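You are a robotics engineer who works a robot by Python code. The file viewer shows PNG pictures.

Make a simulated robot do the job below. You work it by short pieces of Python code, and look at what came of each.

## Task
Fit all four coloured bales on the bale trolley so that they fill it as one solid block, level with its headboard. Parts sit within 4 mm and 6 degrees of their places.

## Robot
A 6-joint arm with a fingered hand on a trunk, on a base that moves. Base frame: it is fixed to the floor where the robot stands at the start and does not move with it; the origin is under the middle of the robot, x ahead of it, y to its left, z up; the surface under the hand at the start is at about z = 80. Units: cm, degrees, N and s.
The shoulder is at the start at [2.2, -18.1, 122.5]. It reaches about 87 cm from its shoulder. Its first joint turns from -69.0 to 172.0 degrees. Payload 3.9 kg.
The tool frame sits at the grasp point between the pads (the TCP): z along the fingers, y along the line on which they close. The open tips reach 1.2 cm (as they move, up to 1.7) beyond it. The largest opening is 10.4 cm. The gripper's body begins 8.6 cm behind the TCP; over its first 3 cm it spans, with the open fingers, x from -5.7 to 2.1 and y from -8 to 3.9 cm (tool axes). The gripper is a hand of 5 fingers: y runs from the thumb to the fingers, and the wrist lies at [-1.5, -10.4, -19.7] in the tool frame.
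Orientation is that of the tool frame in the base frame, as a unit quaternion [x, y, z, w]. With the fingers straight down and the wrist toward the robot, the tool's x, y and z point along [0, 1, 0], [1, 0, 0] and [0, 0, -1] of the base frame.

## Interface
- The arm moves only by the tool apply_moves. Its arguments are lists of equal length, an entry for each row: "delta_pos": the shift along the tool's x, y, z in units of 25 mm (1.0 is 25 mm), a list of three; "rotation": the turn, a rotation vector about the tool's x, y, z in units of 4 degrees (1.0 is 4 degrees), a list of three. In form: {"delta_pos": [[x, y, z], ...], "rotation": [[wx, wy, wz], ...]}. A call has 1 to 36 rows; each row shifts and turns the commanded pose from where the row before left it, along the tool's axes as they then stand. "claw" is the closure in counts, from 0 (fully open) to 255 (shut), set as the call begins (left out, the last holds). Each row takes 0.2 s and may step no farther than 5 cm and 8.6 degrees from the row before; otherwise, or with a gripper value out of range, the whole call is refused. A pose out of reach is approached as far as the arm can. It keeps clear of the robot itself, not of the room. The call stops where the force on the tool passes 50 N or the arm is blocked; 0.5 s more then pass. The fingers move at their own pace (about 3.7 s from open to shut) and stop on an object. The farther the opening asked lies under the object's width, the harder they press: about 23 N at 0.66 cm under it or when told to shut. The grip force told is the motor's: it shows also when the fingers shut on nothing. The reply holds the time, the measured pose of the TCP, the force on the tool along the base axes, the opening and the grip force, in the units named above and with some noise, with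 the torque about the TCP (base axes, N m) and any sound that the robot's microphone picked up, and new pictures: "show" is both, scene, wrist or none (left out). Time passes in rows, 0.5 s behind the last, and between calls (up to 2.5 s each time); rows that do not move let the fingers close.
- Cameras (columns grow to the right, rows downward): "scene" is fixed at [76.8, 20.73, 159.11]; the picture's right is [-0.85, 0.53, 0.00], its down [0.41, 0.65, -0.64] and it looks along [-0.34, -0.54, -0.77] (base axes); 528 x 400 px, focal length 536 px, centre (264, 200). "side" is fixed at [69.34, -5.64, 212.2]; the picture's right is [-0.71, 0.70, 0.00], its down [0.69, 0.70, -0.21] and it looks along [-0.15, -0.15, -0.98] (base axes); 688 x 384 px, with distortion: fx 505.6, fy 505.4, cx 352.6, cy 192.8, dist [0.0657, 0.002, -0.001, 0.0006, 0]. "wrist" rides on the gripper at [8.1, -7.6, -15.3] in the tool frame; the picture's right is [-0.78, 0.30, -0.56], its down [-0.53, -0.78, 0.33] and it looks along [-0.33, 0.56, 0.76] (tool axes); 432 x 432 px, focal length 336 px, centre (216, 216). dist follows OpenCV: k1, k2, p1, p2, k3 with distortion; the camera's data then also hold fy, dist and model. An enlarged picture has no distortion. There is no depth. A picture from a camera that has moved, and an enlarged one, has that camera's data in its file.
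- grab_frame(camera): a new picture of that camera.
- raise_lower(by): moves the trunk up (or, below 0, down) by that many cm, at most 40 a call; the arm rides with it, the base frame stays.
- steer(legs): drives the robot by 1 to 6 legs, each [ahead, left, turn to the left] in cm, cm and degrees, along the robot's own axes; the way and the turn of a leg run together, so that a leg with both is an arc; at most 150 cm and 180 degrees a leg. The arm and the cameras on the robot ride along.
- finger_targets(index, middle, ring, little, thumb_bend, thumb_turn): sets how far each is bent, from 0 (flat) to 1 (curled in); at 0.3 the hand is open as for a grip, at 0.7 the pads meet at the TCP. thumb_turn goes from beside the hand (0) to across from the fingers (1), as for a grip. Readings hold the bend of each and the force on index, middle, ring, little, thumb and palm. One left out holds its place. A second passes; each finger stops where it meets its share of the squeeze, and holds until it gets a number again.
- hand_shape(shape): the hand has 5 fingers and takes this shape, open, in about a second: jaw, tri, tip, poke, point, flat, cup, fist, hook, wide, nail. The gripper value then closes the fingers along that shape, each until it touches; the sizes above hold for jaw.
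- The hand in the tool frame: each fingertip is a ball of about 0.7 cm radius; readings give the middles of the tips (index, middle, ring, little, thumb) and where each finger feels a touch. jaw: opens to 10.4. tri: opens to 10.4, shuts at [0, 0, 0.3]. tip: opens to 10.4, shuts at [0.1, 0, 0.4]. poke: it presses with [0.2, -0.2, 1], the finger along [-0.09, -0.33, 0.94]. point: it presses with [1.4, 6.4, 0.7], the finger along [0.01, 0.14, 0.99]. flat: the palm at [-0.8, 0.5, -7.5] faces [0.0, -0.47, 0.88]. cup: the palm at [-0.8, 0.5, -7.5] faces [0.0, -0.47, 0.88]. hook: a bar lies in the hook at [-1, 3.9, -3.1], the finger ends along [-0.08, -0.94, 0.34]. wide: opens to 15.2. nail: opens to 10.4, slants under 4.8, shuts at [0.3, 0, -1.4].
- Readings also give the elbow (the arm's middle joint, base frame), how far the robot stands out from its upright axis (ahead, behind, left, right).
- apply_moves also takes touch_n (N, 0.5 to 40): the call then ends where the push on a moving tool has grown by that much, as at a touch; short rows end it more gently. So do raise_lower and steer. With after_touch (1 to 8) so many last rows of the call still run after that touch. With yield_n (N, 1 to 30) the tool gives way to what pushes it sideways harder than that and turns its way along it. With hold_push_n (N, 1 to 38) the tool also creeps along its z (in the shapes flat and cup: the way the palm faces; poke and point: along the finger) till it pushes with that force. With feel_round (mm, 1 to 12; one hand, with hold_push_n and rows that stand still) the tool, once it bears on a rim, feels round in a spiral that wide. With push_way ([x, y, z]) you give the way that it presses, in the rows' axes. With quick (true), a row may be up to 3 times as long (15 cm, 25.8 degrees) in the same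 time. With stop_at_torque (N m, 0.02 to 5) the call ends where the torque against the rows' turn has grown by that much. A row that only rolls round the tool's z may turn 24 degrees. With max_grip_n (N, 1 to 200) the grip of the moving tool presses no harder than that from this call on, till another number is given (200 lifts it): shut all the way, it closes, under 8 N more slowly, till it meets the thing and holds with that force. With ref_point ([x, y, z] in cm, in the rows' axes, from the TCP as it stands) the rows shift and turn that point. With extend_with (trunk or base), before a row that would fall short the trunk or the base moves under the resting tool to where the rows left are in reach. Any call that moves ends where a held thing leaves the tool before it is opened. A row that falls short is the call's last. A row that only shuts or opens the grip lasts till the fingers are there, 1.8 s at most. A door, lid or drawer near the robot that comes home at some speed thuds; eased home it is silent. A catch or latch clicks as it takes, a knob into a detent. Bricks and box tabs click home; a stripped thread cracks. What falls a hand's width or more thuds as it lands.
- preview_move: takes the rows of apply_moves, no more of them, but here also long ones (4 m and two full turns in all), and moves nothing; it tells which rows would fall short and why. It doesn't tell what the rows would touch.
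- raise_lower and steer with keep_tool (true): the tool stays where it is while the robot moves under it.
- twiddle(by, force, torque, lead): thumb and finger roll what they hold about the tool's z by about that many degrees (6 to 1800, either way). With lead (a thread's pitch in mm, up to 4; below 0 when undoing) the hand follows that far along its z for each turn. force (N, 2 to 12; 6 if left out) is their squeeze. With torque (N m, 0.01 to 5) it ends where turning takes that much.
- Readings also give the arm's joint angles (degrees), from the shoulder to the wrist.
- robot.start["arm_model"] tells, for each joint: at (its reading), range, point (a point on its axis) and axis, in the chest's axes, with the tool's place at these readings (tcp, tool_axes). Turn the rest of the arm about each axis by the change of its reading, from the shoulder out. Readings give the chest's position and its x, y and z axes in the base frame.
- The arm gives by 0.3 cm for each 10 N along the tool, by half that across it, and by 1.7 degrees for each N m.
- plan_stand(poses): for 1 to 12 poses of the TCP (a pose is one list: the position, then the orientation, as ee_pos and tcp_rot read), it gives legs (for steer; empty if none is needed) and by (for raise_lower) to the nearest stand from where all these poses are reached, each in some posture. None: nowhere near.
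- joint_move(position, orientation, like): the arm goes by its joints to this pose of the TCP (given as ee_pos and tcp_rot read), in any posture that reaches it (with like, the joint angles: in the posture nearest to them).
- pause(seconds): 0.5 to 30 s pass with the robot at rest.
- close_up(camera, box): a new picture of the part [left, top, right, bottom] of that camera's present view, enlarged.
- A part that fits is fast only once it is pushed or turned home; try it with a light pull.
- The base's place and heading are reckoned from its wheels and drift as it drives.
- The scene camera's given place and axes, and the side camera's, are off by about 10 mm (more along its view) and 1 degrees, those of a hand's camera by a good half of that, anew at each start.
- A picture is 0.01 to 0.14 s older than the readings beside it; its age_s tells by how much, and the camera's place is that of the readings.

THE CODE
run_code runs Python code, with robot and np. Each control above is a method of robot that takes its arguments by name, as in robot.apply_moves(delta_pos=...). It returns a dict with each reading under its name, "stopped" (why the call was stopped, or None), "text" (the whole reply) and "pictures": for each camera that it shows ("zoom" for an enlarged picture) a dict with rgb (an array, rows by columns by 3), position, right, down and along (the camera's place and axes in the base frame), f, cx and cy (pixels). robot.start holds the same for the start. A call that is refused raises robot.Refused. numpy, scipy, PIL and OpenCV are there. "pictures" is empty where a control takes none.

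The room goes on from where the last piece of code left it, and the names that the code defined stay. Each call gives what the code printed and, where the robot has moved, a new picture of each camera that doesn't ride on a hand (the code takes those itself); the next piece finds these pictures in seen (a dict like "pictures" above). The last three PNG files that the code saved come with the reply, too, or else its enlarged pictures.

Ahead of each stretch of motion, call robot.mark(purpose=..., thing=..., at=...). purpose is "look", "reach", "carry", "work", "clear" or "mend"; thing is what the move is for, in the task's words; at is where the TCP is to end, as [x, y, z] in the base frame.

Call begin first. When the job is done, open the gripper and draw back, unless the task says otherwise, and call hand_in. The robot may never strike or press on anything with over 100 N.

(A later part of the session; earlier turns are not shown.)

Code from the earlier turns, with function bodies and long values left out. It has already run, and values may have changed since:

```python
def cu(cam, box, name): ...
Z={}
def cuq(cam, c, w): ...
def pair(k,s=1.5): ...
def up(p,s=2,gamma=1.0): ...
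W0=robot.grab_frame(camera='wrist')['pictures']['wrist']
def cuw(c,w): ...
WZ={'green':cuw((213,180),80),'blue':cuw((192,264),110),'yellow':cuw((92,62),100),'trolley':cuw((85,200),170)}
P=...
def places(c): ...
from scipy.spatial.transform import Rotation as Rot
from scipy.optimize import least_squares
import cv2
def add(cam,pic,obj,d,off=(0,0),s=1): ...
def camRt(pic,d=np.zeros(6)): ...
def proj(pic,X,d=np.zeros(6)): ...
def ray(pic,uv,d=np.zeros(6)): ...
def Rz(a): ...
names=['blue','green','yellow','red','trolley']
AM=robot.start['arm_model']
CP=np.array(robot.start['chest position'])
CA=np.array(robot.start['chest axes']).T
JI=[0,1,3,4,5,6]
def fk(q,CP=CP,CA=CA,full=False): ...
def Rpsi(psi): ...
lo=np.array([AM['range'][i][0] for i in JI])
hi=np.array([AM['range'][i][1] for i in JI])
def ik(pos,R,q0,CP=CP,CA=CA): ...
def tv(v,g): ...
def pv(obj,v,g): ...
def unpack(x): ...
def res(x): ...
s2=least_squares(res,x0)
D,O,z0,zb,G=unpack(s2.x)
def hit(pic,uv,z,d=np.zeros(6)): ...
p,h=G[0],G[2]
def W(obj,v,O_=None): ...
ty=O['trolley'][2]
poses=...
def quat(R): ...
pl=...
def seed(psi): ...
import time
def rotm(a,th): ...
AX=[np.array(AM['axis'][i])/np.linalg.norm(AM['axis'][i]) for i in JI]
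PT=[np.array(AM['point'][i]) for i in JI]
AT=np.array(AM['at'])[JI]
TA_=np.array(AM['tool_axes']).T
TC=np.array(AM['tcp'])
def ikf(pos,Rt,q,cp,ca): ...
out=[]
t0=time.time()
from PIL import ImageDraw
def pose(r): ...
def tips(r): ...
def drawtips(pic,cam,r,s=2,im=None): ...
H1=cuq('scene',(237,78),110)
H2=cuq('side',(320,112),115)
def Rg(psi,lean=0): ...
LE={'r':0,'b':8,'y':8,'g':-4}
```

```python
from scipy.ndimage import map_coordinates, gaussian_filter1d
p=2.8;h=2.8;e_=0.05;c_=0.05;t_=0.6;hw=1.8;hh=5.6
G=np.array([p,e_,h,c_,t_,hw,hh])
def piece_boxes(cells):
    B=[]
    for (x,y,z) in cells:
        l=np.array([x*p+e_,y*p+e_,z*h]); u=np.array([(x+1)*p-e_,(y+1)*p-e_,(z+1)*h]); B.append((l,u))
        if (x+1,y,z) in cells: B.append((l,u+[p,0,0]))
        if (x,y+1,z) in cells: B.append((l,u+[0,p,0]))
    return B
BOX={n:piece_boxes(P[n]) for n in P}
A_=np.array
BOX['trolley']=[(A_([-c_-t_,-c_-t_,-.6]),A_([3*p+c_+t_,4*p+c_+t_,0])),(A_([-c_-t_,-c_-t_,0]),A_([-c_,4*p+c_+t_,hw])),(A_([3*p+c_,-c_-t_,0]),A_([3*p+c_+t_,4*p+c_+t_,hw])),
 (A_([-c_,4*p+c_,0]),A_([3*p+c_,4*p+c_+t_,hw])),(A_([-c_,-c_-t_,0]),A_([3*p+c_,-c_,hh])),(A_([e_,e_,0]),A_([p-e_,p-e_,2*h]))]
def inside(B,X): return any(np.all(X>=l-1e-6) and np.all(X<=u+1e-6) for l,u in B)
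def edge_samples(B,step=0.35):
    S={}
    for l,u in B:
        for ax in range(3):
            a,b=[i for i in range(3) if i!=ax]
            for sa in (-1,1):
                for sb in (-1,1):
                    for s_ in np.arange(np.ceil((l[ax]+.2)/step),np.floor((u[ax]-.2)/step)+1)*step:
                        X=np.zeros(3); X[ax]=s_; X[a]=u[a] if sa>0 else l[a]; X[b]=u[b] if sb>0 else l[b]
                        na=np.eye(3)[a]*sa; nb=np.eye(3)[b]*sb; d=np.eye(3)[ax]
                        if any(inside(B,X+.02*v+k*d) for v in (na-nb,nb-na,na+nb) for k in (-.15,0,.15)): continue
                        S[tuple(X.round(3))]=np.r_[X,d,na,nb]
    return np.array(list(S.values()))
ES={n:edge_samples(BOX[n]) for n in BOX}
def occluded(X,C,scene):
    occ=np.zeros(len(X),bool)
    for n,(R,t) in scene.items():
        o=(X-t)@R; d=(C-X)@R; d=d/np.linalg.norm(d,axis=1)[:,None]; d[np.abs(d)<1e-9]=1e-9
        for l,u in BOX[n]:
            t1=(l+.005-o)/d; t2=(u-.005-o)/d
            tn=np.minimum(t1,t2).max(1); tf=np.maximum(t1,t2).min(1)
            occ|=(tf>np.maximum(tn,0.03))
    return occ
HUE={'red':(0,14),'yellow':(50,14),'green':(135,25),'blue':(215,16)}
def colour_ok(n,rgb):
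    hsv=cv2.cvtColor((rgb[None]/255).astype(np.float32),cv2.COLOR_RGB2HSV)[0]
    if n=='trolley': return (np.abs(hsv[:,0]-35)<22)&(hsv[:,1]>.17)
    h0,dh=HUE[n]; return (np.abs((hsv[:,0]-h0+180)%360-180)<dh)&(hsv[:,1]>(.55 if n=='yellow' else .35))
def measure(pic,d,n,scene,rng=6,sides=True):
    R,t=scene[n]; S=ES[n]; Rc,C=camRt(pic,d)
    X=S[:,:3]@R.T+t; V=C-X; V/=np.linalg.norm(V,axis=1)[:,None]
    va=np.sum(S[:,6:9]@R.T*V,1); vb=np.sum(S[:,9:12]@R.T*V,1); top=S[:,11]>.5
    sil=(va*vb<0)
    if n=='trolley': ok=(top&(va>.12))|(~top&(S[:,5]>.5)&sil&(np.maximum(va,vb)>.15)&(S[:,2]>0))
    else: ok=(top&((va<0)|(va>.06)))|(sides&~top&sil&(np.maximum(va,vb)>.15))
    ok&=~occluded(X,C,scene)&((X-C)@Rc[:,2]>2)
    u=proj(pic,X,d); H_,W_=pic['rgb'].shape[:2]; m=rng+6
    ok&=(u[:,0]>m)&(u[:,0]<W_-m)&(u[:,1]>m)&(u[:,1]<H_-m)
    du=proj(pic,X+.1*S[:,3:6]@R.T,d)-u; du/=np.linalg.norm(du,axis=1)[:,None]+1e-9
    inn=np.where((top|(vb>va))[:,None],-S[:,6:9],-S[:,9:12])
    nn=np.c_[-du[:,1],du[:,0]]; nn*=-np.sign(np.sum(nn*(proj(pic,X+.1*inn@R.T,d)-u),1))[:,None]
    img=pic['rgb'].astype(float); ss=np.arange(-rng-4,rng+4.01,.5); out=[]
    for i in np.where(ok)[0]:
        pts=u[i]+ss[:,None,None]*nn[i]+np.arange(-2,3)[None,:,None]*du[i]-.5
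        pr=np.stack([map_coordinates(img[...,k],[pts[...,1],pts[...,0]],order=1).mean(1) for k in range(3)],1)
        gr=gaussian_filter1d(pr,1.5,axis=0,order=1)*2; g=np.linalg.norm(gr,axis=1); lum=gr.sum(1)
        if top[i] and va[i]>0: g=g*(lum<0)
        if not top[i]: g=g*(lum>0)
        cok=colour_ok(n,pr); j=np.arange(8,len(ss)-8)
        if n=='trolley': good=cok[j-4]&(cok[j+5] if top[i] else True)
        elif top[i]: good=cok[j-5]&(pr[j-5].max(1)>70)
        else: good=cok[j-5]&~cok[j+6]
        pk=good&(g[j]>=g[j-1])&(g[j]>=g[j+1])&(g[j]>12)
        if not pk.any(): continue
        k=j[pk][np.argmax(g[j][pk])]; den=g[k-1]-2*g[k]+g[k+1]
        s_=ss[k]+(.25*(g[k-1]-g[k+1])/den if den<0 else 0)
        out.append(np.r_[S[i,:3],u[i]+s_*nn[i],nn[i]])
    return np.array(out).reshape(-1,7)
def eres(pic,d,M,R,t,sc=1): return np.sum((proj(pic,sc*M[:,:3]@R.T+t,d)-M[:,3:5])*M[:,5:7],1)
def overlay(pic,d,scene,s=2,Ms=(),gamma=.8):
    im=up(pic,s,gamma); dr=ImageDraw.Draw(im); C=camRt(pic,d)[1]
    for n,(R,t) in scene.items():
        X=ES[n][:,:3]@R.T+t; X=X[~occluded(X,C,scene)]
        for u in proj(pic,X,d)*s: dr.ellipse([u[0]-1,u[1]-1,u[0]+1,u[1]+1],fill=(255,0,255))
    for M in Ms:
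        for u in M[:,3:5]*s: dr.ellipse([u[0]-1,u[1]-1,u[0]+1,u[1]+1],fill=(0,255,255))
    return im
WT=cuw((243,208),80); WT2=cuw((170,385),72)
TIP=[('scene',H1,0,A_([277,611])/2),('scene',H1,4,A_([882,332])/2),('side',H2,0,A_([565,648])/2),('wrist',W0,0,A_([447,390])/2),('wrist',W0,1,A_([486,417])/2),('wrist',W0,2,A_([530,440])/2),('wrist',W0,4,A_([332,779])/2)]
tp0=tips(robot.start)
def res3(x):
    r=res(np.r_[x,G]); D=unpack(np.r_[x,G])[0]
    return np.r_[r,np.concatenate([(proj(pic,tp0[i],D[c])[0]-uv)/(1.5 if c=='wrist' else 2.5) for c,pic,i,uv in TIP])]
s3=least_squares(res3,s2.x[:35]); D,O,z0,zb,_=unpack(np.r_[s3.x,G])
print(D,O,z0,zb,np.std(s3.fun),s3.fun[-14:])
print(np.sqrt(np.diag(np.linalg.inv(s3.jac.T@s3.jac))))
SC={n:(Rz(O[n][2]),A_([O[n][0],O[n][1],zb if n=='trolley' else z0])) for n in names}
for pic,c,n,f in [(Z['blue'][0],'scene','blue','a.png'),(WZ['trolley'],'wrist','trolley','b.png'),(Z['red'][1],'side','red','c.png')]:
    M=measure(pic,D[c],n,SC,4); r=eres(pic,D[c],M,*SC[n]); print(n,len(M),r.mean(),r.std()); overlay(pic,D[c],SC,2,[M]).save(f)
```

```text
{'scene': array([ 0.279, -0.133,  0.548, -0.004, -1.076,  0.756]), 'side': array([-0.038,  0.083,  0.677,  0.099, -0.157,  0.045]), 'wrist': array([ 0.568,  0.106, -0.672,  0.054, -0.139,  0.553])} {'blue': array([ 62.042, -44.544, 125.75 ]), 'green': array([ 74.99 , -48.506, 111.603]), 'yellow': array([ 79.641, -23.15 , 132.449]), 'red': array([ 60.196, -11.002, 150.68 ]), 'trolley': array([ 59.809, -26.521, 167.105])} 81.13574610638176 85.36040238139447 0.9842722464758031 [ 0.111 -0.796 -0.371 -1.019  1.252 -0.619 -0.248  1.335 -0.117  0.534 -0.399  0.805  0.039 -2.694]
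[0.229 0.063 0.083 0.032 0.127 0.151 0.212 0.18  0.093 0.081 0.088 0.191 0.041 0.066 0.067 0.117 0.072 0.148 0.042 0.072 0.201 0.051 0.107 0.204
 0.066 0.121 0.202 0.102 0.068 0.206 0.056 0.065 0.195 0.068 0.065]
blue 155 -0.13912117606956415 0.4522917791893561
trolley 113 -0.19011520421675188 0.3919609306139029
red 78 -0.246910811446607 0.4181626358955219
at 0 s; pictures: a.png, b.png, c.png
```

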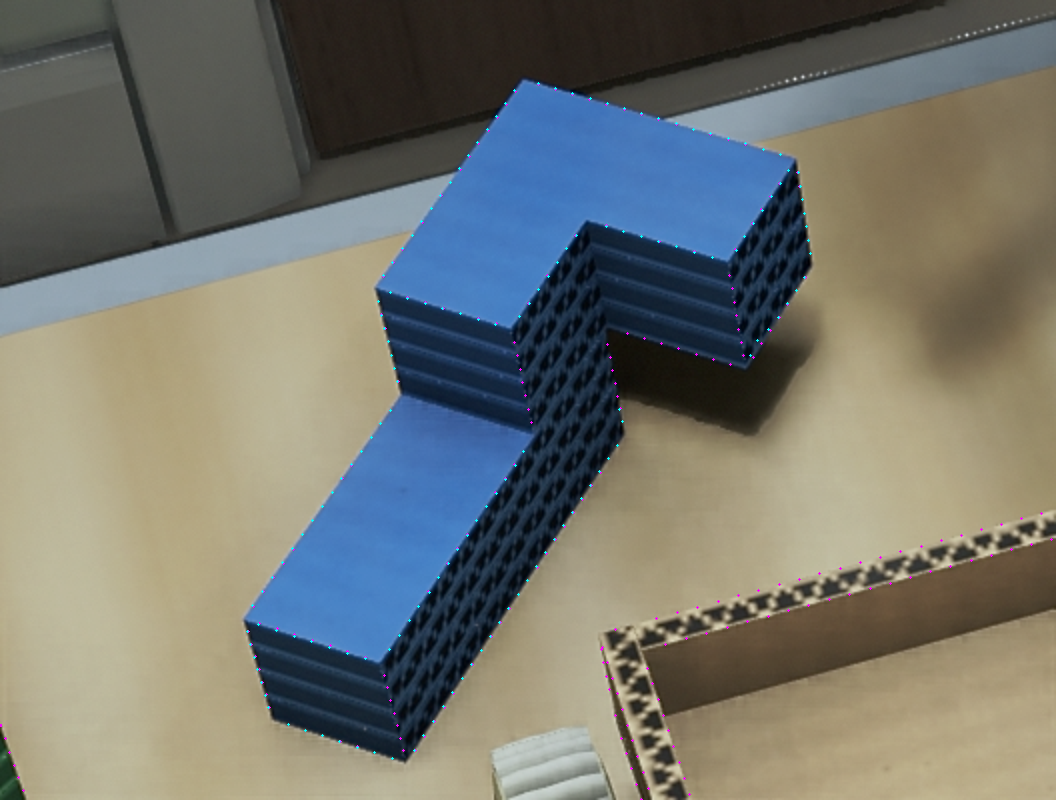

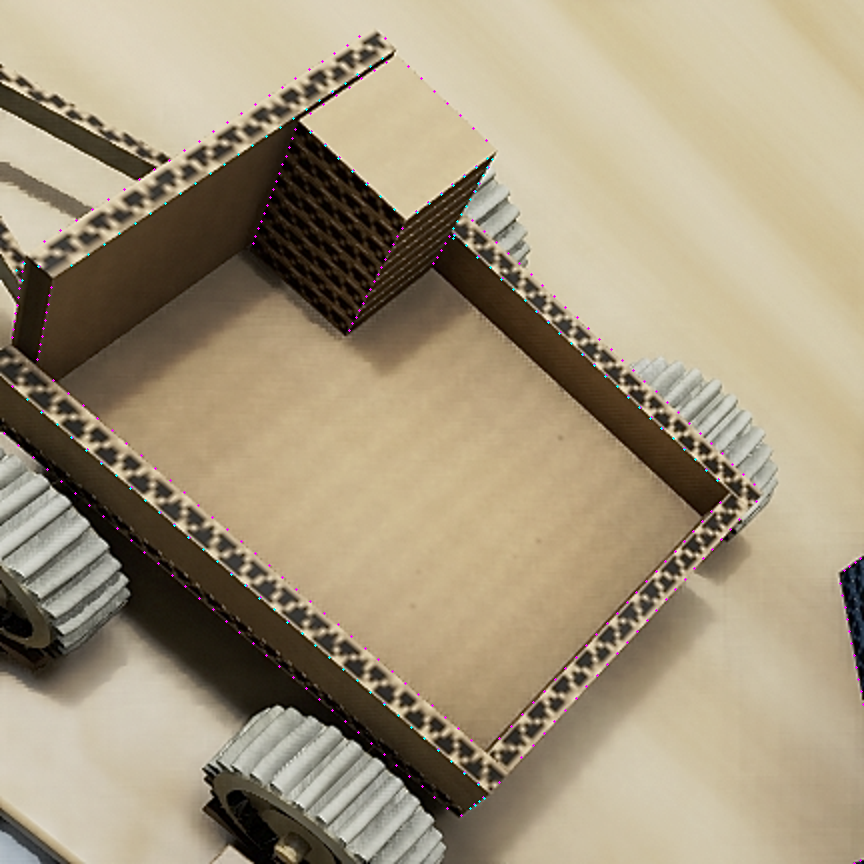

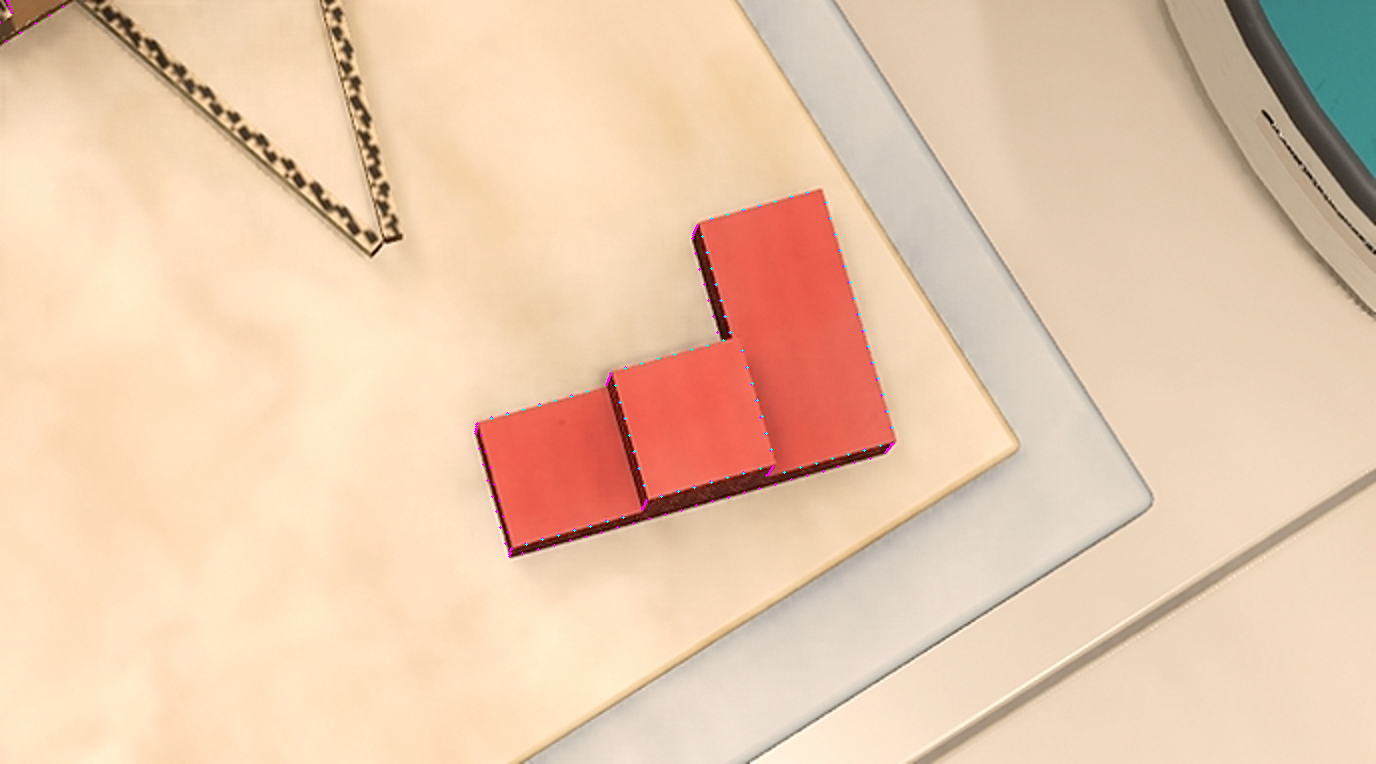

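```python
def Wp(n,v): R,t=SC[n]; return R@(A_(v,float)*[p,p,h])+t
def fl(v): return [round(float(a),2) for a in v]
robot.mark(purpose='reach',thing='red bale',at=fl(Wp('red',(1.5,.5,1.8))))
r=robot.steer(legs=[[13.5,-2.5,0]]); print(r['text'])
r=robot.raise_lower(by=10,keep_tool=True); print(r['text'])
LAST=r
```

```text
t: 2.0
ee_pos: [58.35, -41.74, 106.39]
tcp_rot: [0.707, 0.707, 0.0, -0.002]
force: [1.1, -0.2, 0.1]
torque: [0.02, 0.02, 0.04]
finger_gap: 10.37
grip_force: 0.0
shape: jaw
bend: [0.3, 0.3, 0.3, 0.3, 0.3, 0.97]
finger forces: [0.0, 0.0, 0.0, 0.0, 0.1, 0.1]
fingertips: [[0.59, 5.8, 0.33], [-1.12, 5.93, 0.35], [-2.8, 5.84, -0.05], [-4.29, 5.67, -1.99], [0.04, -5.86, 0.14]]
joint angles: [11.7, 80.2, 0.0, 126.6, 65.5, -73.5, 37.7]
elbow: [19.6, -53.12, 117.32]
trunk travel left (down, up): [-33.0, 12.7]
robot x, y, heading: [13.41, -2.61, -0.2]
stands out: [52.5, 31.8, 28.4, 58.6]
chest position: [11.88, -2.99, 122.61]
chest axes: [[0.999, -0.0013, -0.0452], [0.0015, 1.0, 0.0041], [0.0452, -0.0041, 0.999]]
t: 4.3
ee_pos: [58.37, -41.68, 106.38]
tcp_rot: [0.707, 0.707, -0.001, -0.001]
force: [0.1, 0.0, 0.2]
torque: [0.01, 0.01, -0.01]
finger_gap: 10.37
grip_force: 0.1
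shape: jaw
bend: [0.3, 0.3, 0.3, 0.3, 0.3, 0.97]
finger forces: [0.1, 0.0, 0.1, 0.0, 0.1, 0.1]
fingertips: [[0.59, 5.8, 0.33], [-1.12, 5.93, 0.35], [-2.8, 5.84, -0.05], [-4.29, 5.67, -1.99], [0.04, -5.86, 0.14]]
joint angles: [5.1, 57.1, 0.0, 121.7, 46.7, -78.0, 26.7]
elbow: [19.02, -48.23, 115.21]
trunk travel left (down, up): [-43.0, 2.7]
robot x, y, heading: [13.4, -2.61, -0.2]
stands out: [52.5, 31.8, 28.4, 54.3]
chest position: [10.72, -2.88, 132.67]
chest axes: [[1.0, -0.0016, -0.0029], [0.0016, 1.0, 0.0037], [0.0029, -0.0037, 1.0]]
at 4 s; pictures: scene, side
```

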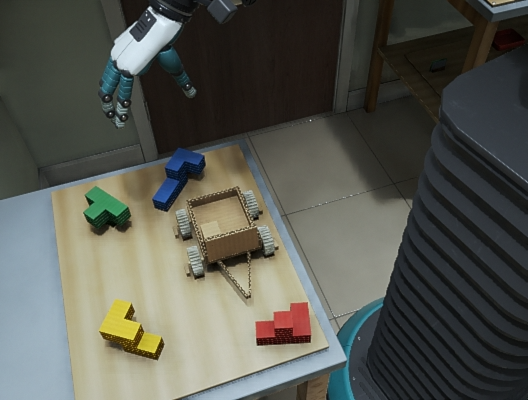

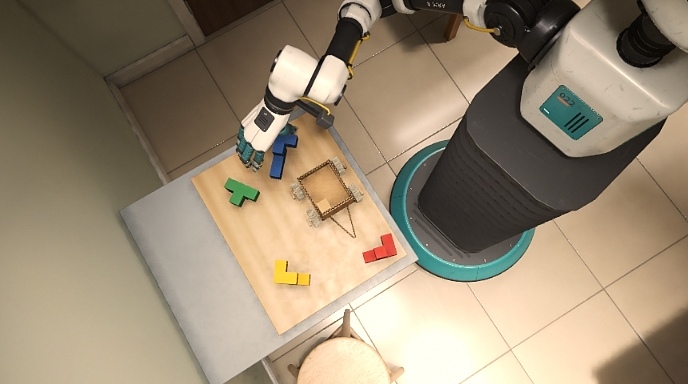

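```python
from scipy.spatial.transform import Slerp
from scipy.interpolate import PchipInterpolator
def rows_from(P0,R0_,seq):
    dp=[];dr=[];t,R=P0,R0_
    for t1,R1 in seq:
        dp.append([float(v) for v in R.T@(t1-t)/2.5]); dr.append([float(v) for v in np.degrees(Rot.from_matrix(R.T@R1).as_rotvec())/4]); t,R=t1,R1
    return dp,dr
def path(way,vmax=3.6,wmax=8.0,ramp=2.5,rnd=1.5):
    # way: list of (pos,R); rounded corners, eased ends
    pts=[];Rs=[]
    for (a,Ra),(b,Rb) in zip(way[:-1],way[1:]):
        rv=Rot.from_matrix(Ra.T@Rb).as_rotvec(); L=max(np.linalg.norm(b-a)/vmax,np.degrees(np.linalg.norm(rv))/wmax); n=max(2,int(L*20))
        for s_ in np.arange(n)/n: pts.append(a+(b-a)*s_); Rs.append(Ra@Rot.from_rotvec(rv*s_).as_matrix())
    pts.append(way[-1][0]); Rs.append(way[-1][1]); pts=A_(pts); q=Rot.from_matrix(A_(Rs)).as_quat()
    for i in range(1,len(q)):
        if q[i]@q[i-1]<0: q[i]*=-1
    Y=np.c_[pts,q]; k=min(int(rnd*10),len(Y)-2)
    if len(way)>2 and k>0:
        Yp=np.r_[2*Y[0]-Y[k:0:-1],Y,2*Y[-1]-Y[-2:-k-2:-1]]; Y=np.stack([np.convolve(Yp[:,j],np.ones(2*k+1)/(2*k+1),'valid') for j in range(7)],1)
    RR=Rot.from_quat(Y[:,3:]); ds=np.maximum(np.linalg.norm(np.diff(Y[:,:3],axis=0),axis=1)/vmax,np.degrees((RR[:-1].inv()*RR[1:]).magnitude())/wmax)+1e-9
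    S=np.r_[0,np.cumsum(ds)]; n=1
    while True:
        v=np.minimum(1,np.minimum(np.arange(1,n+1),np.arange(n,0,-1))/(ramp+1))
        if v.sum()>=S[-1]: break
        n+=1
    si=np.minimum(np.cumsum(v)/v.sum()*S[-1],S[-1]); sl=Slerp(S,RR)
    return [(A_([np.interp(s_,S,Y[:,j]) for j in range(3)]),sl(s_).as_matrix()) for s_ in si]
def brief(r):
    t,R=pose(r); print('t',r['t'],'pos',t,'psi %.2f'%np.degrees(np.arctan2(R[1,1],R[0,1])),'z-axis',R[:,2],'stopped',r['stopped'])
    print('  F',r['force'],'gap',r['finger_gap'],'grip',r['grip_force'],'ff',r['finger forces'],'bend',r['bend']); print('  tips',r['fingertips'],'q',r['joint angles'],'chest',r['chest position'])
    extra=[l for l in r['text'].split('\n') if l.split(':')[0] not in robot.start]
    if extra: print('  ',extra)
def go(way,start=None,vmax=3.6,wmax=8.0,ramp=2.5,rnd=1.5,**kw):
    global LAST,CMD
    st=start or pose(LAST); seq=path([st]+way,vmax,wmax,ramp,rnd); dp,dr=rows_from(*st,seq)
    assert len(dp)<=36,len(dp)
    LAST=robot.apply_moves(delta_pos=dp,rotation=dr,**kw); CMD=way[-1]; brief(LAST)
    t,R=pose(LAST); print('  rows',len(dp),'err',t-way[-1][0],np.degrees(Rot.from_matrix(R@way[-1][1].T).as_rotvec()))
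    return LAST
def prev(way):
    dp,dr=rows_from(*pose(LAST),way); print(robot.preview_move(delta_pos=dp,rotation=dr)['text'])
U=A_([0,0,1.])
ty=O['trolley'][2]
poses={'r0':(Wp('red',(1.5,.5,1.65)),O['red'][2]-90),'r1':(Wp('trolley',(1.5,1.5,1.65)),ty-180),
'b0':(Wp('blue',(.5,3,1.9)),O['blue'][2]-90),'b1':(Wp('trolley',(2.5,1,2.1)),ty-270),
'y0':(Wp('yellow',(1.5,.5,1.8)),O['yellow'][2]-90),'y1':(Wp('trolley',(1.5,3.5,1.9)),ty-270),
'g0':(Wp('green',(1.5,1.5,1.9)),O['green'][2]-180),'g1':(Wp('trolley',(.5,2.5,2.1)),ty-90)}
for ks in (['r0','r1','b0','b1'],['y0','y1','g0','g1']):
    way=[]
    for k in ks:
        pos,psi=poses[k]; R=Rg(psi,LE[k[0]]); way+=[(pos+8*U,R),(pos,R),(pos+8*U,R)]
    prev(way)
W1=robot.grab_frame(camera='wrist')['pictures']['wrist']
overlay(W1,D['wrist'],SC).save('a.png')
```

```text
would fall short: row 1, 2, 3, 4, 5, 6, 7, 10, 11, 12 (row 1: the arm would meet the robot's body; short by 3.5 cm and 6.0 degrees; no clear posture reaches the last pose from here; it does with the base -7.1 cm ahead and 7.1 to the left; with extend_with the robot looks for a place from which the rows are in reach)
fingertips at the last pose, as now bent (base frame): [[51.7, -33.2, 99.3], [50.1, -33.0, 99.0], [48.4, -32.6, 99.1], [46.7, -32.0, 100.8], [53.8, -21.7, 99.4]]
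every row is in reach
fingertips at the last pose, as now bent (base frame): [[57.7, -27.0, 99.2], [59.4, -27.3, 99.2], [61.0, -27.7, 99.7], [62.3, -28.2, 101.7], [55.6, -38.6, 99.3]]
at 4 s; pictures: scene, side, a.png
```

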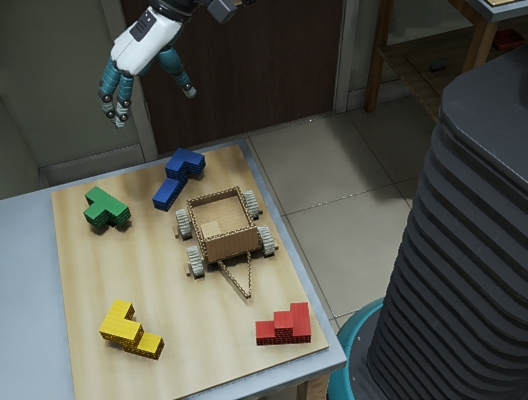

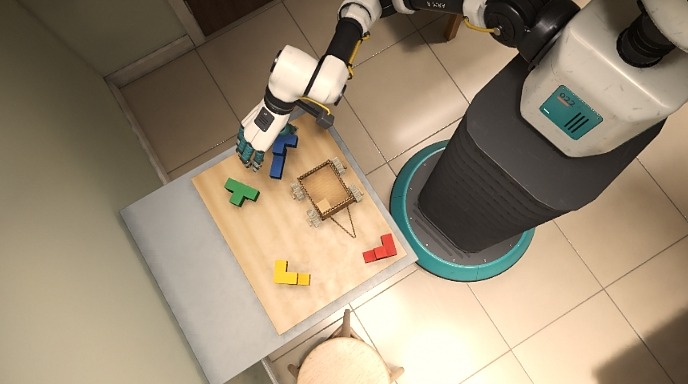

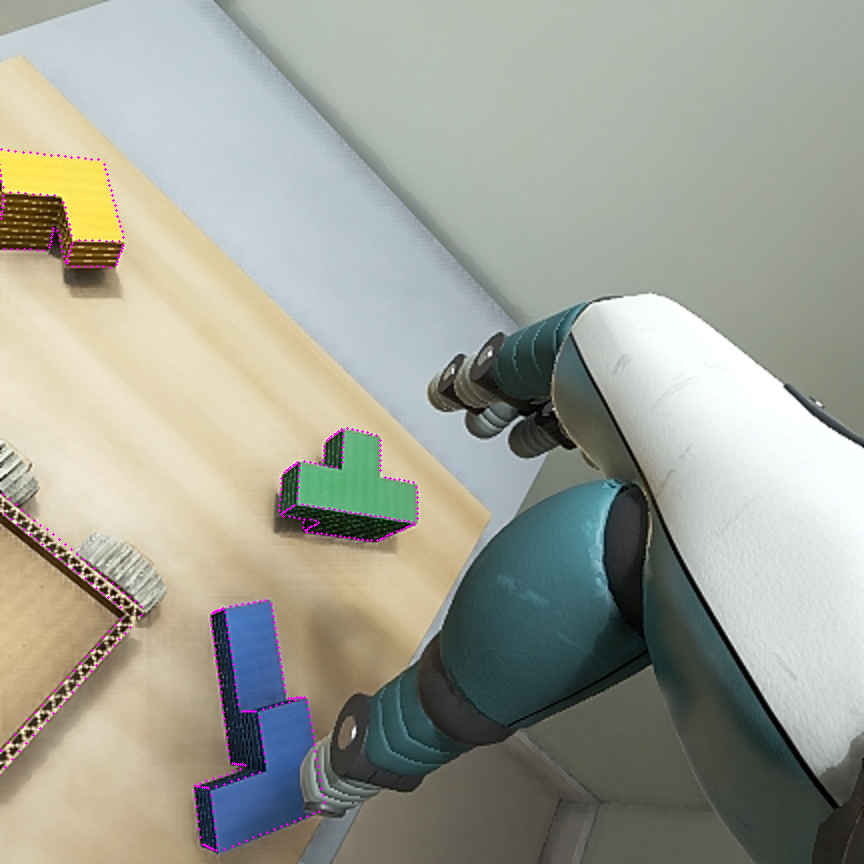

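```python
WZ1={'green':cuw((175,243),100),'blue':cuw((128,362),140),'yellow':cuw((45,105),90),'trolley':cuw((80,310),160)}
CP1=A_(LAST['chest position']); CA1=A_(LAST['chest axes']).T; BP=A_([13.4,-2.61,0])
def virt(pos,R,dx,dy,hd):
    return Rz(-hd)@(pos-BP-[dx,dy,0])+BP, Rz(-hd)@R
def test(dx,dy,hd,ks_=(['r0','r1','b0','b1'],['y0','y1','g0','g1'])):
    o=[]
    for ks in ks_:
        way=[]
        for k in ks:
            pos,psi=poses[k]; R=Rg(psi,LE[k[0]]); way+=[virt(pos+7*U,R,dx,dy,hd),virt(pos,R,dx,dy,hd),virt(pos+7*U,R,dx,dy,hd)]
        dp,dr=rows_from(*pose(LAST),way); o.append(robot.preview_move(delta_pos=dp,rotation=dr)['text'].split('\n')[0][:150])
    return o
out=[]
for dx in (-3,0,2,4):
  for dy in (0,4,8,12,16):
    for hd in (-25,-20,-15,-10,-5,0,5):
        m=99;w=None;q2=99
        for k,(pos,psi) in poses.items():
            for up_ in (0,7):
                q,e,Pp=ikf(*virt(pos+up_*U,Rg(psi,LE[k[0]]),dx,dy,hd),seed(psi)[JI],CP1,CA1)
                mm=np.minimum(q-lo,hi-q); mm[2]=min(q[2]-20,hi[2]-q[2]); v=mm.min()-10*e; q2=min(q2,q[1])
                if v<m: m=v;w=(k,int(mm.argmin()))
        if m>-5: out.append((round(float(q2),1),round(float(m),1),dx,dy,hd,w))
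out.sort(reverse=True)
for o in out[:25]: print(o)
for k in poses: print(k,test(0,0,0,[[k]]))
```

```text
(6.8, -3.4, 4, 12, 0, ('b1', 4))
(6.3, -2.7, 2, 12, 0, ('y0', 2))
(4.7, -4.8, 0, 8, 5, ('b1', 4))
(0.3, 1.9, 4, 12, -5, ('b1', 4))
(-1.6, -1.0, 2, 8, 0, ('y1', 4))
(-1.6, -1.9, 0, 8, 0, ('y0', 2))
(-1.7, -2.4, 4, 8, 0, ('y1', 4))
(-2.5, -2.9, -3, 4, 5, ('y0', 2))
(-3.2, -4.2, 0, 4, 5, ('y1', 4))
(-6.2, -2.9, 4, 12, -10, ('y0', 2))
(-8.1, -4.6, 2, 8, -5, ('y0', 2))
(-8.3, 2.3, 4, 8, -5, ('y1', 4))
(-9.6, 0.6, 0, 4, 0, ('y1', 4))
(-10.0, -3.8, -3, 0, 5, ('y0', 2))
(-10.3, -0.6, 2, 4, 0, ('y1', 4))
(-11.1, -1.7, 4, 4, 0, ('y1', 4))
(-11.6, -3.2, 0, 0, 5, ('y1', 4))
(-12.9, -4.2, 2, 0, 5, ('y1', 4))
(-14.7, -2.6, 4, 8, -10, ('y0', 2))
(-15.8, 1.0, 0, 4, -5, ('y0', 2))
(-16.6, 4.3, 2, 4, -5, ('y1', 4))
(-17.4, 3.4, 4, 4, -5, ('y1', 4))
(-17.8, 1.8, 0, 0, 0, ('y1', 4))
(-19.1, 1.1, 2, 0, 0, ('y1', 4))
(-20.6, 0.5, 4, 0, 0, ('y1', 4))
r0 ["would fall short: row 1, 2, 3 (row 1: the arm would meet the robot's body; short by 3.4 cm and 6.0 degrees; another posture of the arm reaches the las"]
r1 ['every row is in reach']
b0 ['every row is in reach']
b1 ["would fall short: row 1, 2, 3 (row 1: the arm would meet the robot's body; short by 5.0 cm and 30.0 degrees; no clear posture reaches the last pose fr"]
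y0 ['every row is in reach']
y1 ['every row is in reach']
g0 ['every row is in reach']
g1 ['every row is in reach']
at 4 s; pictures: scene, side, 040_zoom.png, 041_zoom.png, 042_zoom.png
```

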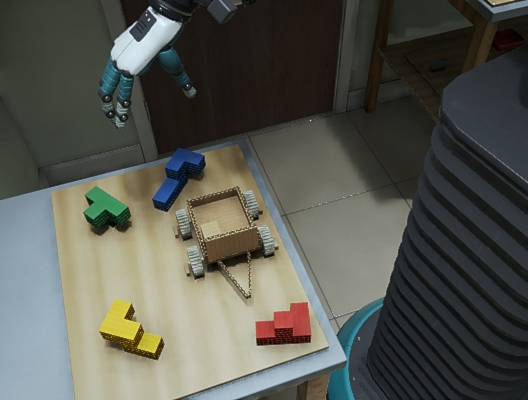

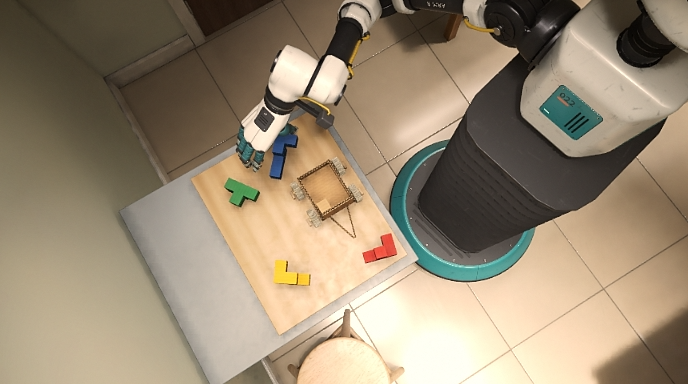

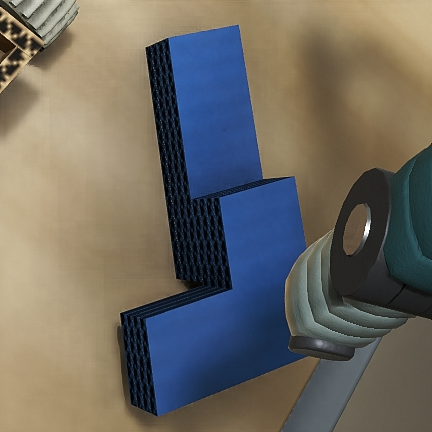

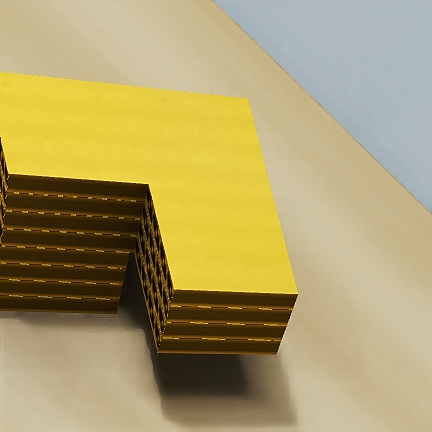

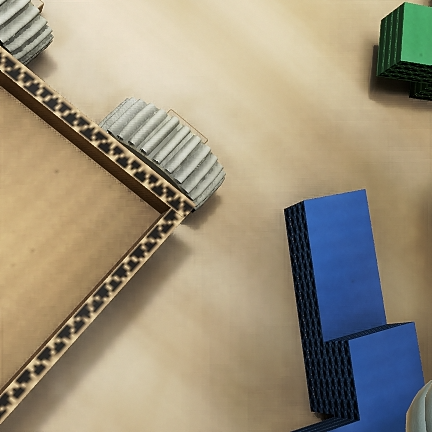

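```python
poses['r0']=(Wp('red',(.85,.5,.95)),O['red'][2]-90); poses['r1']=(Wp('trolley',(1.5,2.15,.95)),ty-180)
LE={'r':0,'b':10,'y':10,'g':-3}
for c in [(2,6,-3),(2,8,-3),(3,10,-4),(3,8,0),(4,12,-5),(3,10,-2)]:
    print(c,test(*c))
    s_=''
    for k,(pos,psi) in poses.items():
        qs=A_([ikf(*virt(pos+up_*U,Rg(psi,LE[k[0]]),*c),seed(psi)[JI],CP1,CA1)[0] for up_ in (0,7)])
        s_+=f' {k}:{qs[:,1].min():.0f},{qs[:,2].min():.0f},{qs[:,4].min():.0f}'
    print(s_)
```

```text
(2, 6, -3) ["would fall short: row 10, 11, 12 (row 10: the arm would meet the robot's body; short by 2.4 cm and 16.0 degrees; no clear posture reaches the last pos", 'every row is in reach']
 r0:-2,100,-100 r1:21,114,-80 b0:48,60,-79 b1:-10,103,-109 y0:9,26,-83 y1:5,99,-112 g0:14,44,-78 g1:37,91,-98
(2, 8, -3) ["would fall short: row 11 (row 11: the arm would meet the robot's body; short by 2.8 cm and 0.0 degrees; another posture of the arm reaches the last po", 'would fall short: row 2 (row 2: the arm is stretched; short by 0.5 cm and 0.0 degrees; another posture of the arm reaches the last pose; with extend_w']
 r0:2,100,-99 r1:26,113,-77 b0:47,52,-82 b1:-6,103,-111 y0:10,17,-83 y1:8,99,-112 g0:16,40,-76 g1:39,87,-98
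(3, 10, -4) ["would fall short: row 10 (row 10: the arm can't take that pose from this posture; short by 14.9 cm and 98.0 degrees; another posture of the arm reache", 'would fall short: row 2 (row 2: the arm is stretched; short by 0.6 cm and 0.0 degrees; another posture of the arm reaches the last pose; with extend_w']
 r0:5,101,-99 r1:30,112,-73 b0:46,42,-85 b1:-3,104,-111 y0:11,16,-84 y1:11,100,-112 g0:17,38,-75 g1:40,85,-98
(3, 8, 0) ["would fall short: row 7, 8, 9, 10, 11 (row 7: the arm can't take that pose from this posture; short by 13.8 cm and 40.0 degrees; another posture of th", 'every row is in reach']
 r0:6,104,-97 r1:33,116,-69 b0:53,58,-76 b1:-2,107,-114 y0:14,42,-85 y1:13,104,-115 g0:20,49,-80 g1:47,92,-88
(4, 12, -5) ["would fall short: row 10 (row 10: the arm can't take that pose from this posture; short by 14.6 cm and 95.0 degrees; another posture of the arm reache", 'would fall short: row 2 (row 2: the arm is stretched; short by 0.8 cm and 0.0 degrees; another posture of the arm reaches the last pose; with extend_w']
 r0:7,101,-99 r1:34,112,-69 b0:44,22,-88 b1:0,105,-112 y0:12,15,-85 y1:14,100,-111 g0:18,36,-73 g1:41,83,-99
(3, 10, -2) ["would fall short: row 10, 11, 12 (row 10: the arm can't take that pose from this posture; short by 16.6 cm and 108.0 degrees; another posture of the a", 'every row is in reach']
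 r0:7,102,-97 r1:34,114,-69 b0:49,45,-82 b1:-0,106,-113 y0:14,26,-84 y1:14,101,-113 g0:19,42,-76 g1:44,87,-94
at 4 s; pictures: scene, side
```

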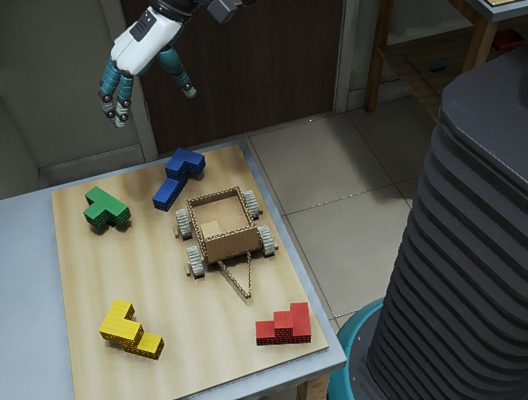

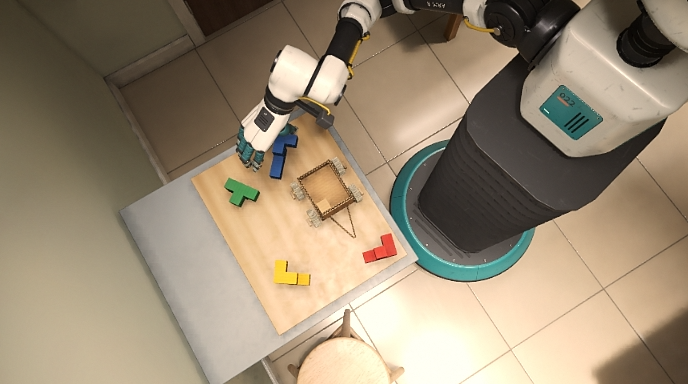

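```python
def jtraj(way,c,q0,show=False):
    seq=path(way); q=A_(q0,float); Q=[];E=[]
    for t,R in seq:
        q,e,_=ikf(*virt(t,R,*c),q,CP1,CA1); Q.append(q.copy());E.append(e)
    Q=A_(Q)
    if show: print(np.c_[Q.round(0),A_(E).round(2)])
    return Q,max(E)
def PS(k,up_=0): pos,psi=poses[k]; return (pos+up_*U,Rg(psi,LE[k[0]]))
for c in [(2,9,-3),(1,9,-2),(0,9,-2),(2,10,-4),(0,8,0),(-1,8,0),(3,11,-6)]:
    print(c)
    for a,b,ua,ub in [('r1','b0',8,6),('b0','b1',11,6),('y1','g0',6,6),('g0','g1',11,7)]:
        q0=ikf(*virt(*PS(a,ua),*c),seed(poses[a][1])[JI],CP1,CA1)[0]
        Q,e=jtraj([PS(a,ua),PS(b,ub)],c,q0); print('  ',a,b,Q.min(0).round(0),Q.max(0).round(0),np.abs(np.diff(Q,axis=0)).max().round(0),round(e,2))
    print('  ',test(*c))
```

```text
(2, 9, -3)
   r1 b0 [-15.  42.  61.  26. -83. -59.] [ 22.  66. 122.  88. -48.  30.] 21.0 0.0
   b0 b1 [-58.  60.  72.  15. -81. -50.] [ 17. 166. 131.  97. -22. 204.] 27.0 4.68
   y1 g0 [  12.   12.   51.  -28. -109.   57.] [ 40.  18. 104. -18. -73.  89.] 9.0 0.0
   g0 g1 [ 12.  20.  61. -15. -98. -69.] [ 40.  49.  99.  83. -72.  51.] 8.0 0.01
   ["would fall short: row 10, 11 (row 10: the arm can't take that pose from this posture; short by 14.5 cm and 96.0 degrees; another posture of the arm re", 'would fall short: row 2 (row 2: the arm is stretched; short by 1.2 cm and 0.0 degrees; another posture of the arm reaches the last pose; with extend_w']
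(1, 9, -2)
   r1 b0 [-14.  43.  59.  26. -83. -60.] [ 23.  65. 121.  88. -48.  31.] 20.0 0.01
   b0 b1 [-58.  60.  70.  15. -81. -50.] [ 18. 165. 130.  96. -24. 203.] 40.0 4.31
   y1 g0 [  13.   13.   48.  -27. -109.   58.] [ 41.  19. 103. -18. -72.  90.] 9.0 0.0
   g0 g1 [ 13.  21.  58. -15. -98. -69.] [ 41.  50.  98.  82. -71.  52.] 8.0 0.01
   ["would fall short: row 10 (row 10: the arm can't take that pose from this posture; short by 14.1 cm and 93.0 degrees; another posture of the arm reache", 'would fall short: row 2 (row 2: the arm is stretched; short by 2.7 cm and 0.0 degrees; another posture of the arm reaches the last pose; with extend_w']
(0, 9, -2)
   r1 b0 [-10.  40.  56.  25. -85. -61.] [ 27.  62. 119.  85. -53.  28.] 19.0 0.01
   b0 b1 [ -30.   -2.   67.  -44. -110.  -51.] [ 22.  85. 121.  92. -28.  86.] 24.0 0.43
   y1 g0 [  14.   13.   43.  -27. -109.   58.] [ 44.  18. 100. -19. -70.  89.] 10.0 0.0
   g0 g1 [ 15.  20.  54. -16. -99. -70.] [ 43.  47.  95.  80. -73.  52.] 8.0 0.01
   ['every row is in reach', 'would fall short: row 2, 3 (row 2: the arm is stretched; short by 4.7 cm and 0.0 degrees; another posture of the arm reaches the last pose; with exten']
(2, 10, -4)
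   r1 b0 [-11.  42.  56.  27. -86. -63.] [ 27.  62. 121.  86. -52.  28.] 19.0 0.01
   b0 b1 [ -30.   -3.   67.  -44. -109.  -52.] [ 22.  88. 122.  92. -26.  84.] 23.0 1.29
   y1 g0 [  13.   13.   48.  -27. -108.   56.] [ 42.  18. 103. -19. -71.  88.] 9.0 0.0
   g0 g1 [  14.   19.   58.  -16. -100.  -71.] [ 42.  48.  97.  81. -73.  51.] 8.0 0.01
   ['every row is in reach', 'would fall short: row 2 (row 2: the arm is stretched; short by 2.6 cm and 0.0 degrees; another posture of the arm reaches the last pose; with extend_w']
(0, 8, 0)
   r1 b0 [-17.  44.  62.  25. -80. -58.] [ 19.  69. 122.  91. -44.  34.] 22.0 0.0
   b0 b1 [ -35.   -2.   72.  -44. -112.  -48.] [ 14.  94. 123. 107. -22.  88.] 31.0 6.62
   y1 g0 [  12.   14.   49.  -26. -110.   59.] [ 41.  20. 103. -18. -73.  91.] 9.0 0.0
   g0 g1 [ 11.  22.  59. -15. -95. -68.] [ 40.  52.  99.  84. -70.  53.] 8.0 0.01
   ["would fall short: row 10 (row 10: the arm can't take that pose from this posture; short by 15.7 cm and 104.0 degrees; another posture of the arm reach", 'would fall short: row 2 (row 2: the arm is stretched; short by 2.4 cm and 0.0 degrees; another posture of the arm reaches the last pose; with extend_w']
(-1, 8, 0)
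   r1 b0 [-12.  41.  59.  25. -82. -59.] [ 23.  65. 120.  88. -50.  31.] 20.0 0.01
   b0 b1 [ -37.   -2.   70.  -43. -111.  -49.] [ 18.  90. 121.  95. -27.  88.] 39.0 2.86
   y1 g0 [  14.   13.   44.  -27. -110.   59.] [ 44.  19. 100. -19. -71.  91.] 10.0 0.0
   g0 g1 [ 14.  21.  55. -16. -97. -69.] [ 43.  49.  96.  81. -71.  54.] 8.0 0.01
   ['every row is in reach', 'would fall short: row 2, 3 (row 2: the arm is stretched; short by 5.1 cm and 0.0 degrees; another posture of the arm reaches the last pose; with exten']
(3, 11, -6)
   r1 b0 [ -9.  41.  52.  28. -88. -65.] [ 32.  60. 120.  83. -55.  25.] 18.0 0.0
   b0 b1 [ -29.   -3.   65.  -44. -108.  -54.] [ 27.  83. 122.  89. -32.  82.] 24.0 0.05
   y1 g0 [  13.   12.   47.  -27. -107.   55.] [ 43.  17. 103. -19. -70.  86.] 10.0 0.0
   g0 g1 [  16.   18.   57.  -16. -102.  -73.] [ 42.  46.  96.  80. -74.  49.] 8.0 0.01
   ['every row is in reach', 'would fall short: row 2 (row 2: the arm is stretched; short by 2.8 cm and 0.0 degrees; another posture of the arm reaches the last pose; with extend_w']
at 4 s; pictures: scene, side
```

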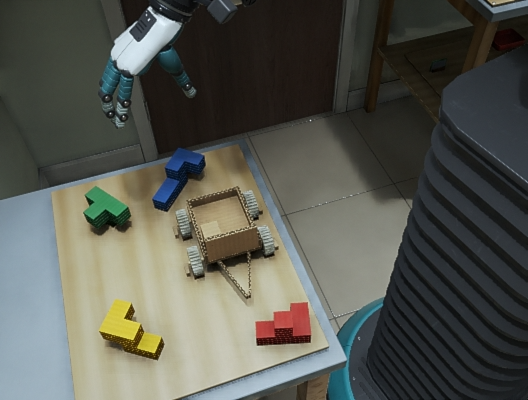

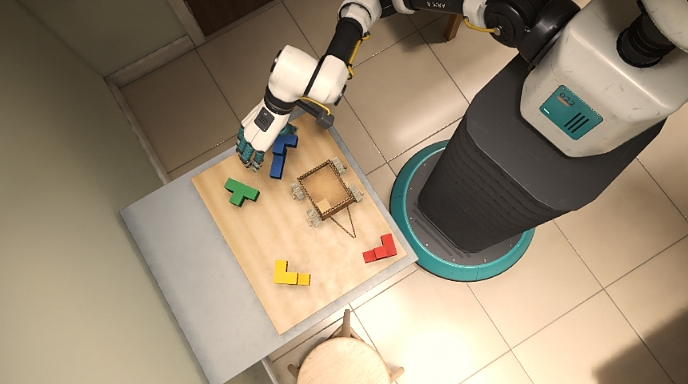

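```python
WR=A_([-1.5,-10.4,-19.7])
def arc(a,b,n=8,k=1.0):
    sl=Slerp([0,1],Rot.from_matrix([a[1],b[1]])); wa=a[0]+a[1]@WR*k; wb=b[0]+b[1]@WR*k; o=[]
    for s_ in np.arange(1,n+1)/n:
        R=sl(s_).as_matrix(); t=wa+(wb-wa)*s_-R@WR*k; t[2]=a[0][2]+(b[0][2]-a[0][2])*s_; o.append((t,R))
    return o
for c in [(3,9,-2),(3.5,9,-3),(3,8,-1),(4,11,-3)]:
    print(c)
    for a,b,ua,ub in [('r0','r1',12,8),('r1','b0',10,6),('b0','b0',0,11),('b0','b1',11,6),('b1','y0',4,6),('y0','y1',10,6)]:
        q0=ikf(*virt(*PS(a,ua),*c),seed(poses[a][1])[JI],CP1,CA1)[0]
        Q,e=jtraj([PS(a,ua)]+arc(PS(a,ua),PS(b,ub)),c,q0); print('  ',a,b,Q.min(0).round(0),Q.max(0).round(0),np.abs(np.diff(Q,axis=0)).max().round(0),round(e,2))
    print('  ',test(*c,[['y0','y1','g0','g1']]))
    way=[PS('r0',8),PS('r0'),PS('r0',12),PS('r1',8),PS('r1'),PS('r1',10),PS('b0',6),PS('b0'),PS('b0',11)]+arc(PS('b0',11),PS('b1',6))+[PS('b1',-1)]
    prev([virt(*w,*c) for w in way])
```

```text
(3, 9, -2)
   r0 r1 [ -13.    9.  119.   23. -104.  -41.] [ 11.  45. 126.  42. -72.  37.] 10.0 0.0
   r1 b0 [-23.  54.  65.  29. -80. -58.] [ 16.  75. 127.  93. -39.  41.] 25.0 0.01
   b0 b0 [ 13.  51.  54.  85. -80. -67.] [ 21.  64.  72.  96. -80. -53.] 5.0 0.0
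   b0 b1 [  -4.   -2.   74.  -44. -111.  -49.] [ 12.  67. 113.  97. -52.  85.] 15.0 0.01
   b1 y0 [   6.   -2.   52.  -42. -107.  -49.] [ 46.  14. 110.  44. -72.  86.] 9.0 0.01
   y0 y1 [   8.   13.   61.  -26. -112.  -42.] [ 46.  15. 109.  44. -76.  91.] 8.0 0.01
   ['every row is in reach']
would fall short: row 7, 8, 18 (row 7: the arm can't take that pose from this posture; short by 14.7 cm and 40.0 degrees; the last pose is in reach with the trunk moved by -5.0 cm; with extend_with the robot looks for a place from which the rows are in reach)
fingertips at the last pose, as now bent (base frame): [[50.1, -41.0, 90.3], [48.5, -40.7, 89.9], [46.8, -40.4, 90.0], [45.0, -39.9, 91.6], [51.7, -29.3, 90.3]]
(3.5, 9, -3)
   r0 r1 [ -12.    7.  119.   22. -105.  -42.] [ 11.  43. 126.  41. -73.  34.] 10.0 0.0
   r1 b0 [-20.  51.  65.  29. -81. -58.] [ 17.  71. 127.  92. -43.  38.] 23.0 0.01
   b0 b0 [ 14.  50.  54.  84. -81. -66.] [ 21.  62.  72.  95. -80. -52.] 5.0 0.0
   b0 b1 [  -3.   -4.   74.  -45. -110.  -49.] [ 13.  65. 114.  95. -54.  84.] 14.0 0.01
   b1 y0 [   6.   -3.   53.  -43. -106.  -49.] [ 46.  13. 110.  44. -73.  85.] 9.0 0.01
   y0 y1 [   8.   12.   62.  -28. -111.  -42.] [ 45.  14. 109.  43. -76.  90.] 8.0 0.01
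   ['every row is in reach']
would fall short: row 7, 18 (row 7: the arm can't take that pose from this posture; short by 13.7 cm and 38.0 degrees; another posture of the arm reaches the last pose; with extend_with the robot looks for a place from which the rows are in reach)
fingertips at the last pose, as now bent (base frame): [[50.3, -40.3, 90.3], [48.6, -40.1, 89.9], [46.9, -39.8, 90.0], [45.2, -39.3, 91.6], [51.7, -28.7, 90.3]]
(3, 8, -1)
   r0 r1 [ -15.    8.  120.   21. -104.  -40.] [ 10.  45. 127.  40. -72.  39.] 10.0 0.0
   r1 b0 [-41.  55.  69.  27. -76. -56.] [ 11. 103. 128. 102. -11.  48.] 44.0 0.18
   b0 b0 [  8.  53.  59.  88. -77. -64.] [ 15.  67.  75. 101. -75. -51.] 5.0 0.0
   b0 b1 [  -9.   -3.   77.  -45. -112.  -48.] [  7.  71. 115. 101. -47.  85.] 16.0 0.01
   b1 y0 [   6.   -3.   56.  -43. -107.  -47.] [ 44.  14. 110.  44. -73.  86.] 9.0 0.01
   y0 y1 [   7.   13.   64.  -27. -113.  -40.] [ 44.  15. 110.  44. -76.  92.] 8.0 0.01
   ['every row is in reach']
would fall short: row 7, 8, 9, 10, 11, 18 (row 7: the arm can't take that pose from this posture; short by 15.4 cm and 43.0 degrees; no clear posture reaches the last pose from here; it does with the base 7.1 cm ahead and 7.1 to the left; it does with the tool turned by [14.0, -3.0, 3.0] degrees about the base axes; with extend_with the robot looks for a place from which the rows are in reach)
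fingertips at the last pose, as now bent (base frame): [[49.4, -40.6, 90.3], [47.8, -40.3, 89.9], [46.1, -40.0, 90.0], [44.4, -39.4, 91.6], [51.3, -29.0, 90.3]]
(4, 11, -3)
   r0 r1 [ -17.   13.  120.   26. -102.  -40.] [  9.  52. 125.  46. -66.  41.] 10.0 0.0
   r1 b0 [-42.  56.  58.  31. -84. -63.] [ 21. 106. 126. 118. -10.  52.] 52.0 0.92
   b0 b0 [ 18.  50.  45.  81. -84. -72.] [ 27.  62.  66.  94. -83. -56.] 7.0 0.0
   b0 b1 [  -4.    1.   69.  -40. -112.  -53.] [ 16.  66. 114.  95. -52.  85.] 15.0 0.01
   b1 y0 [   6.    1.   52.  -39. -107.  -50.] [ 46.  15. 111.  46. -73.  86.] 9.0 0.01
   y0 y1 [   7.   15.   61.  -23. -111.  -43.] [ 45.  17. 109.  46. -76.  92.] 8.0 0.0
   ['every row is in reach']
would fall short: row 7, 8, 9, 10, 11 (row 7: the arm can't take that pose from this posture; short by 16.5 cm and 46.0 degrees; another posture of the arm reaches the last pose; with extend_with the robot looks for a place from which the rows are in reach)
fingertips at the last pose, as now bent (base frame): [[49.9, -42.4, 90.3], [48.3, -42.2, 89.9], [46.5, -41.9, 90.0], [44.8, -41.4, 91.6], [51.3, -30.7, 90.3]]
at 4 s; pictures: scene, side
```

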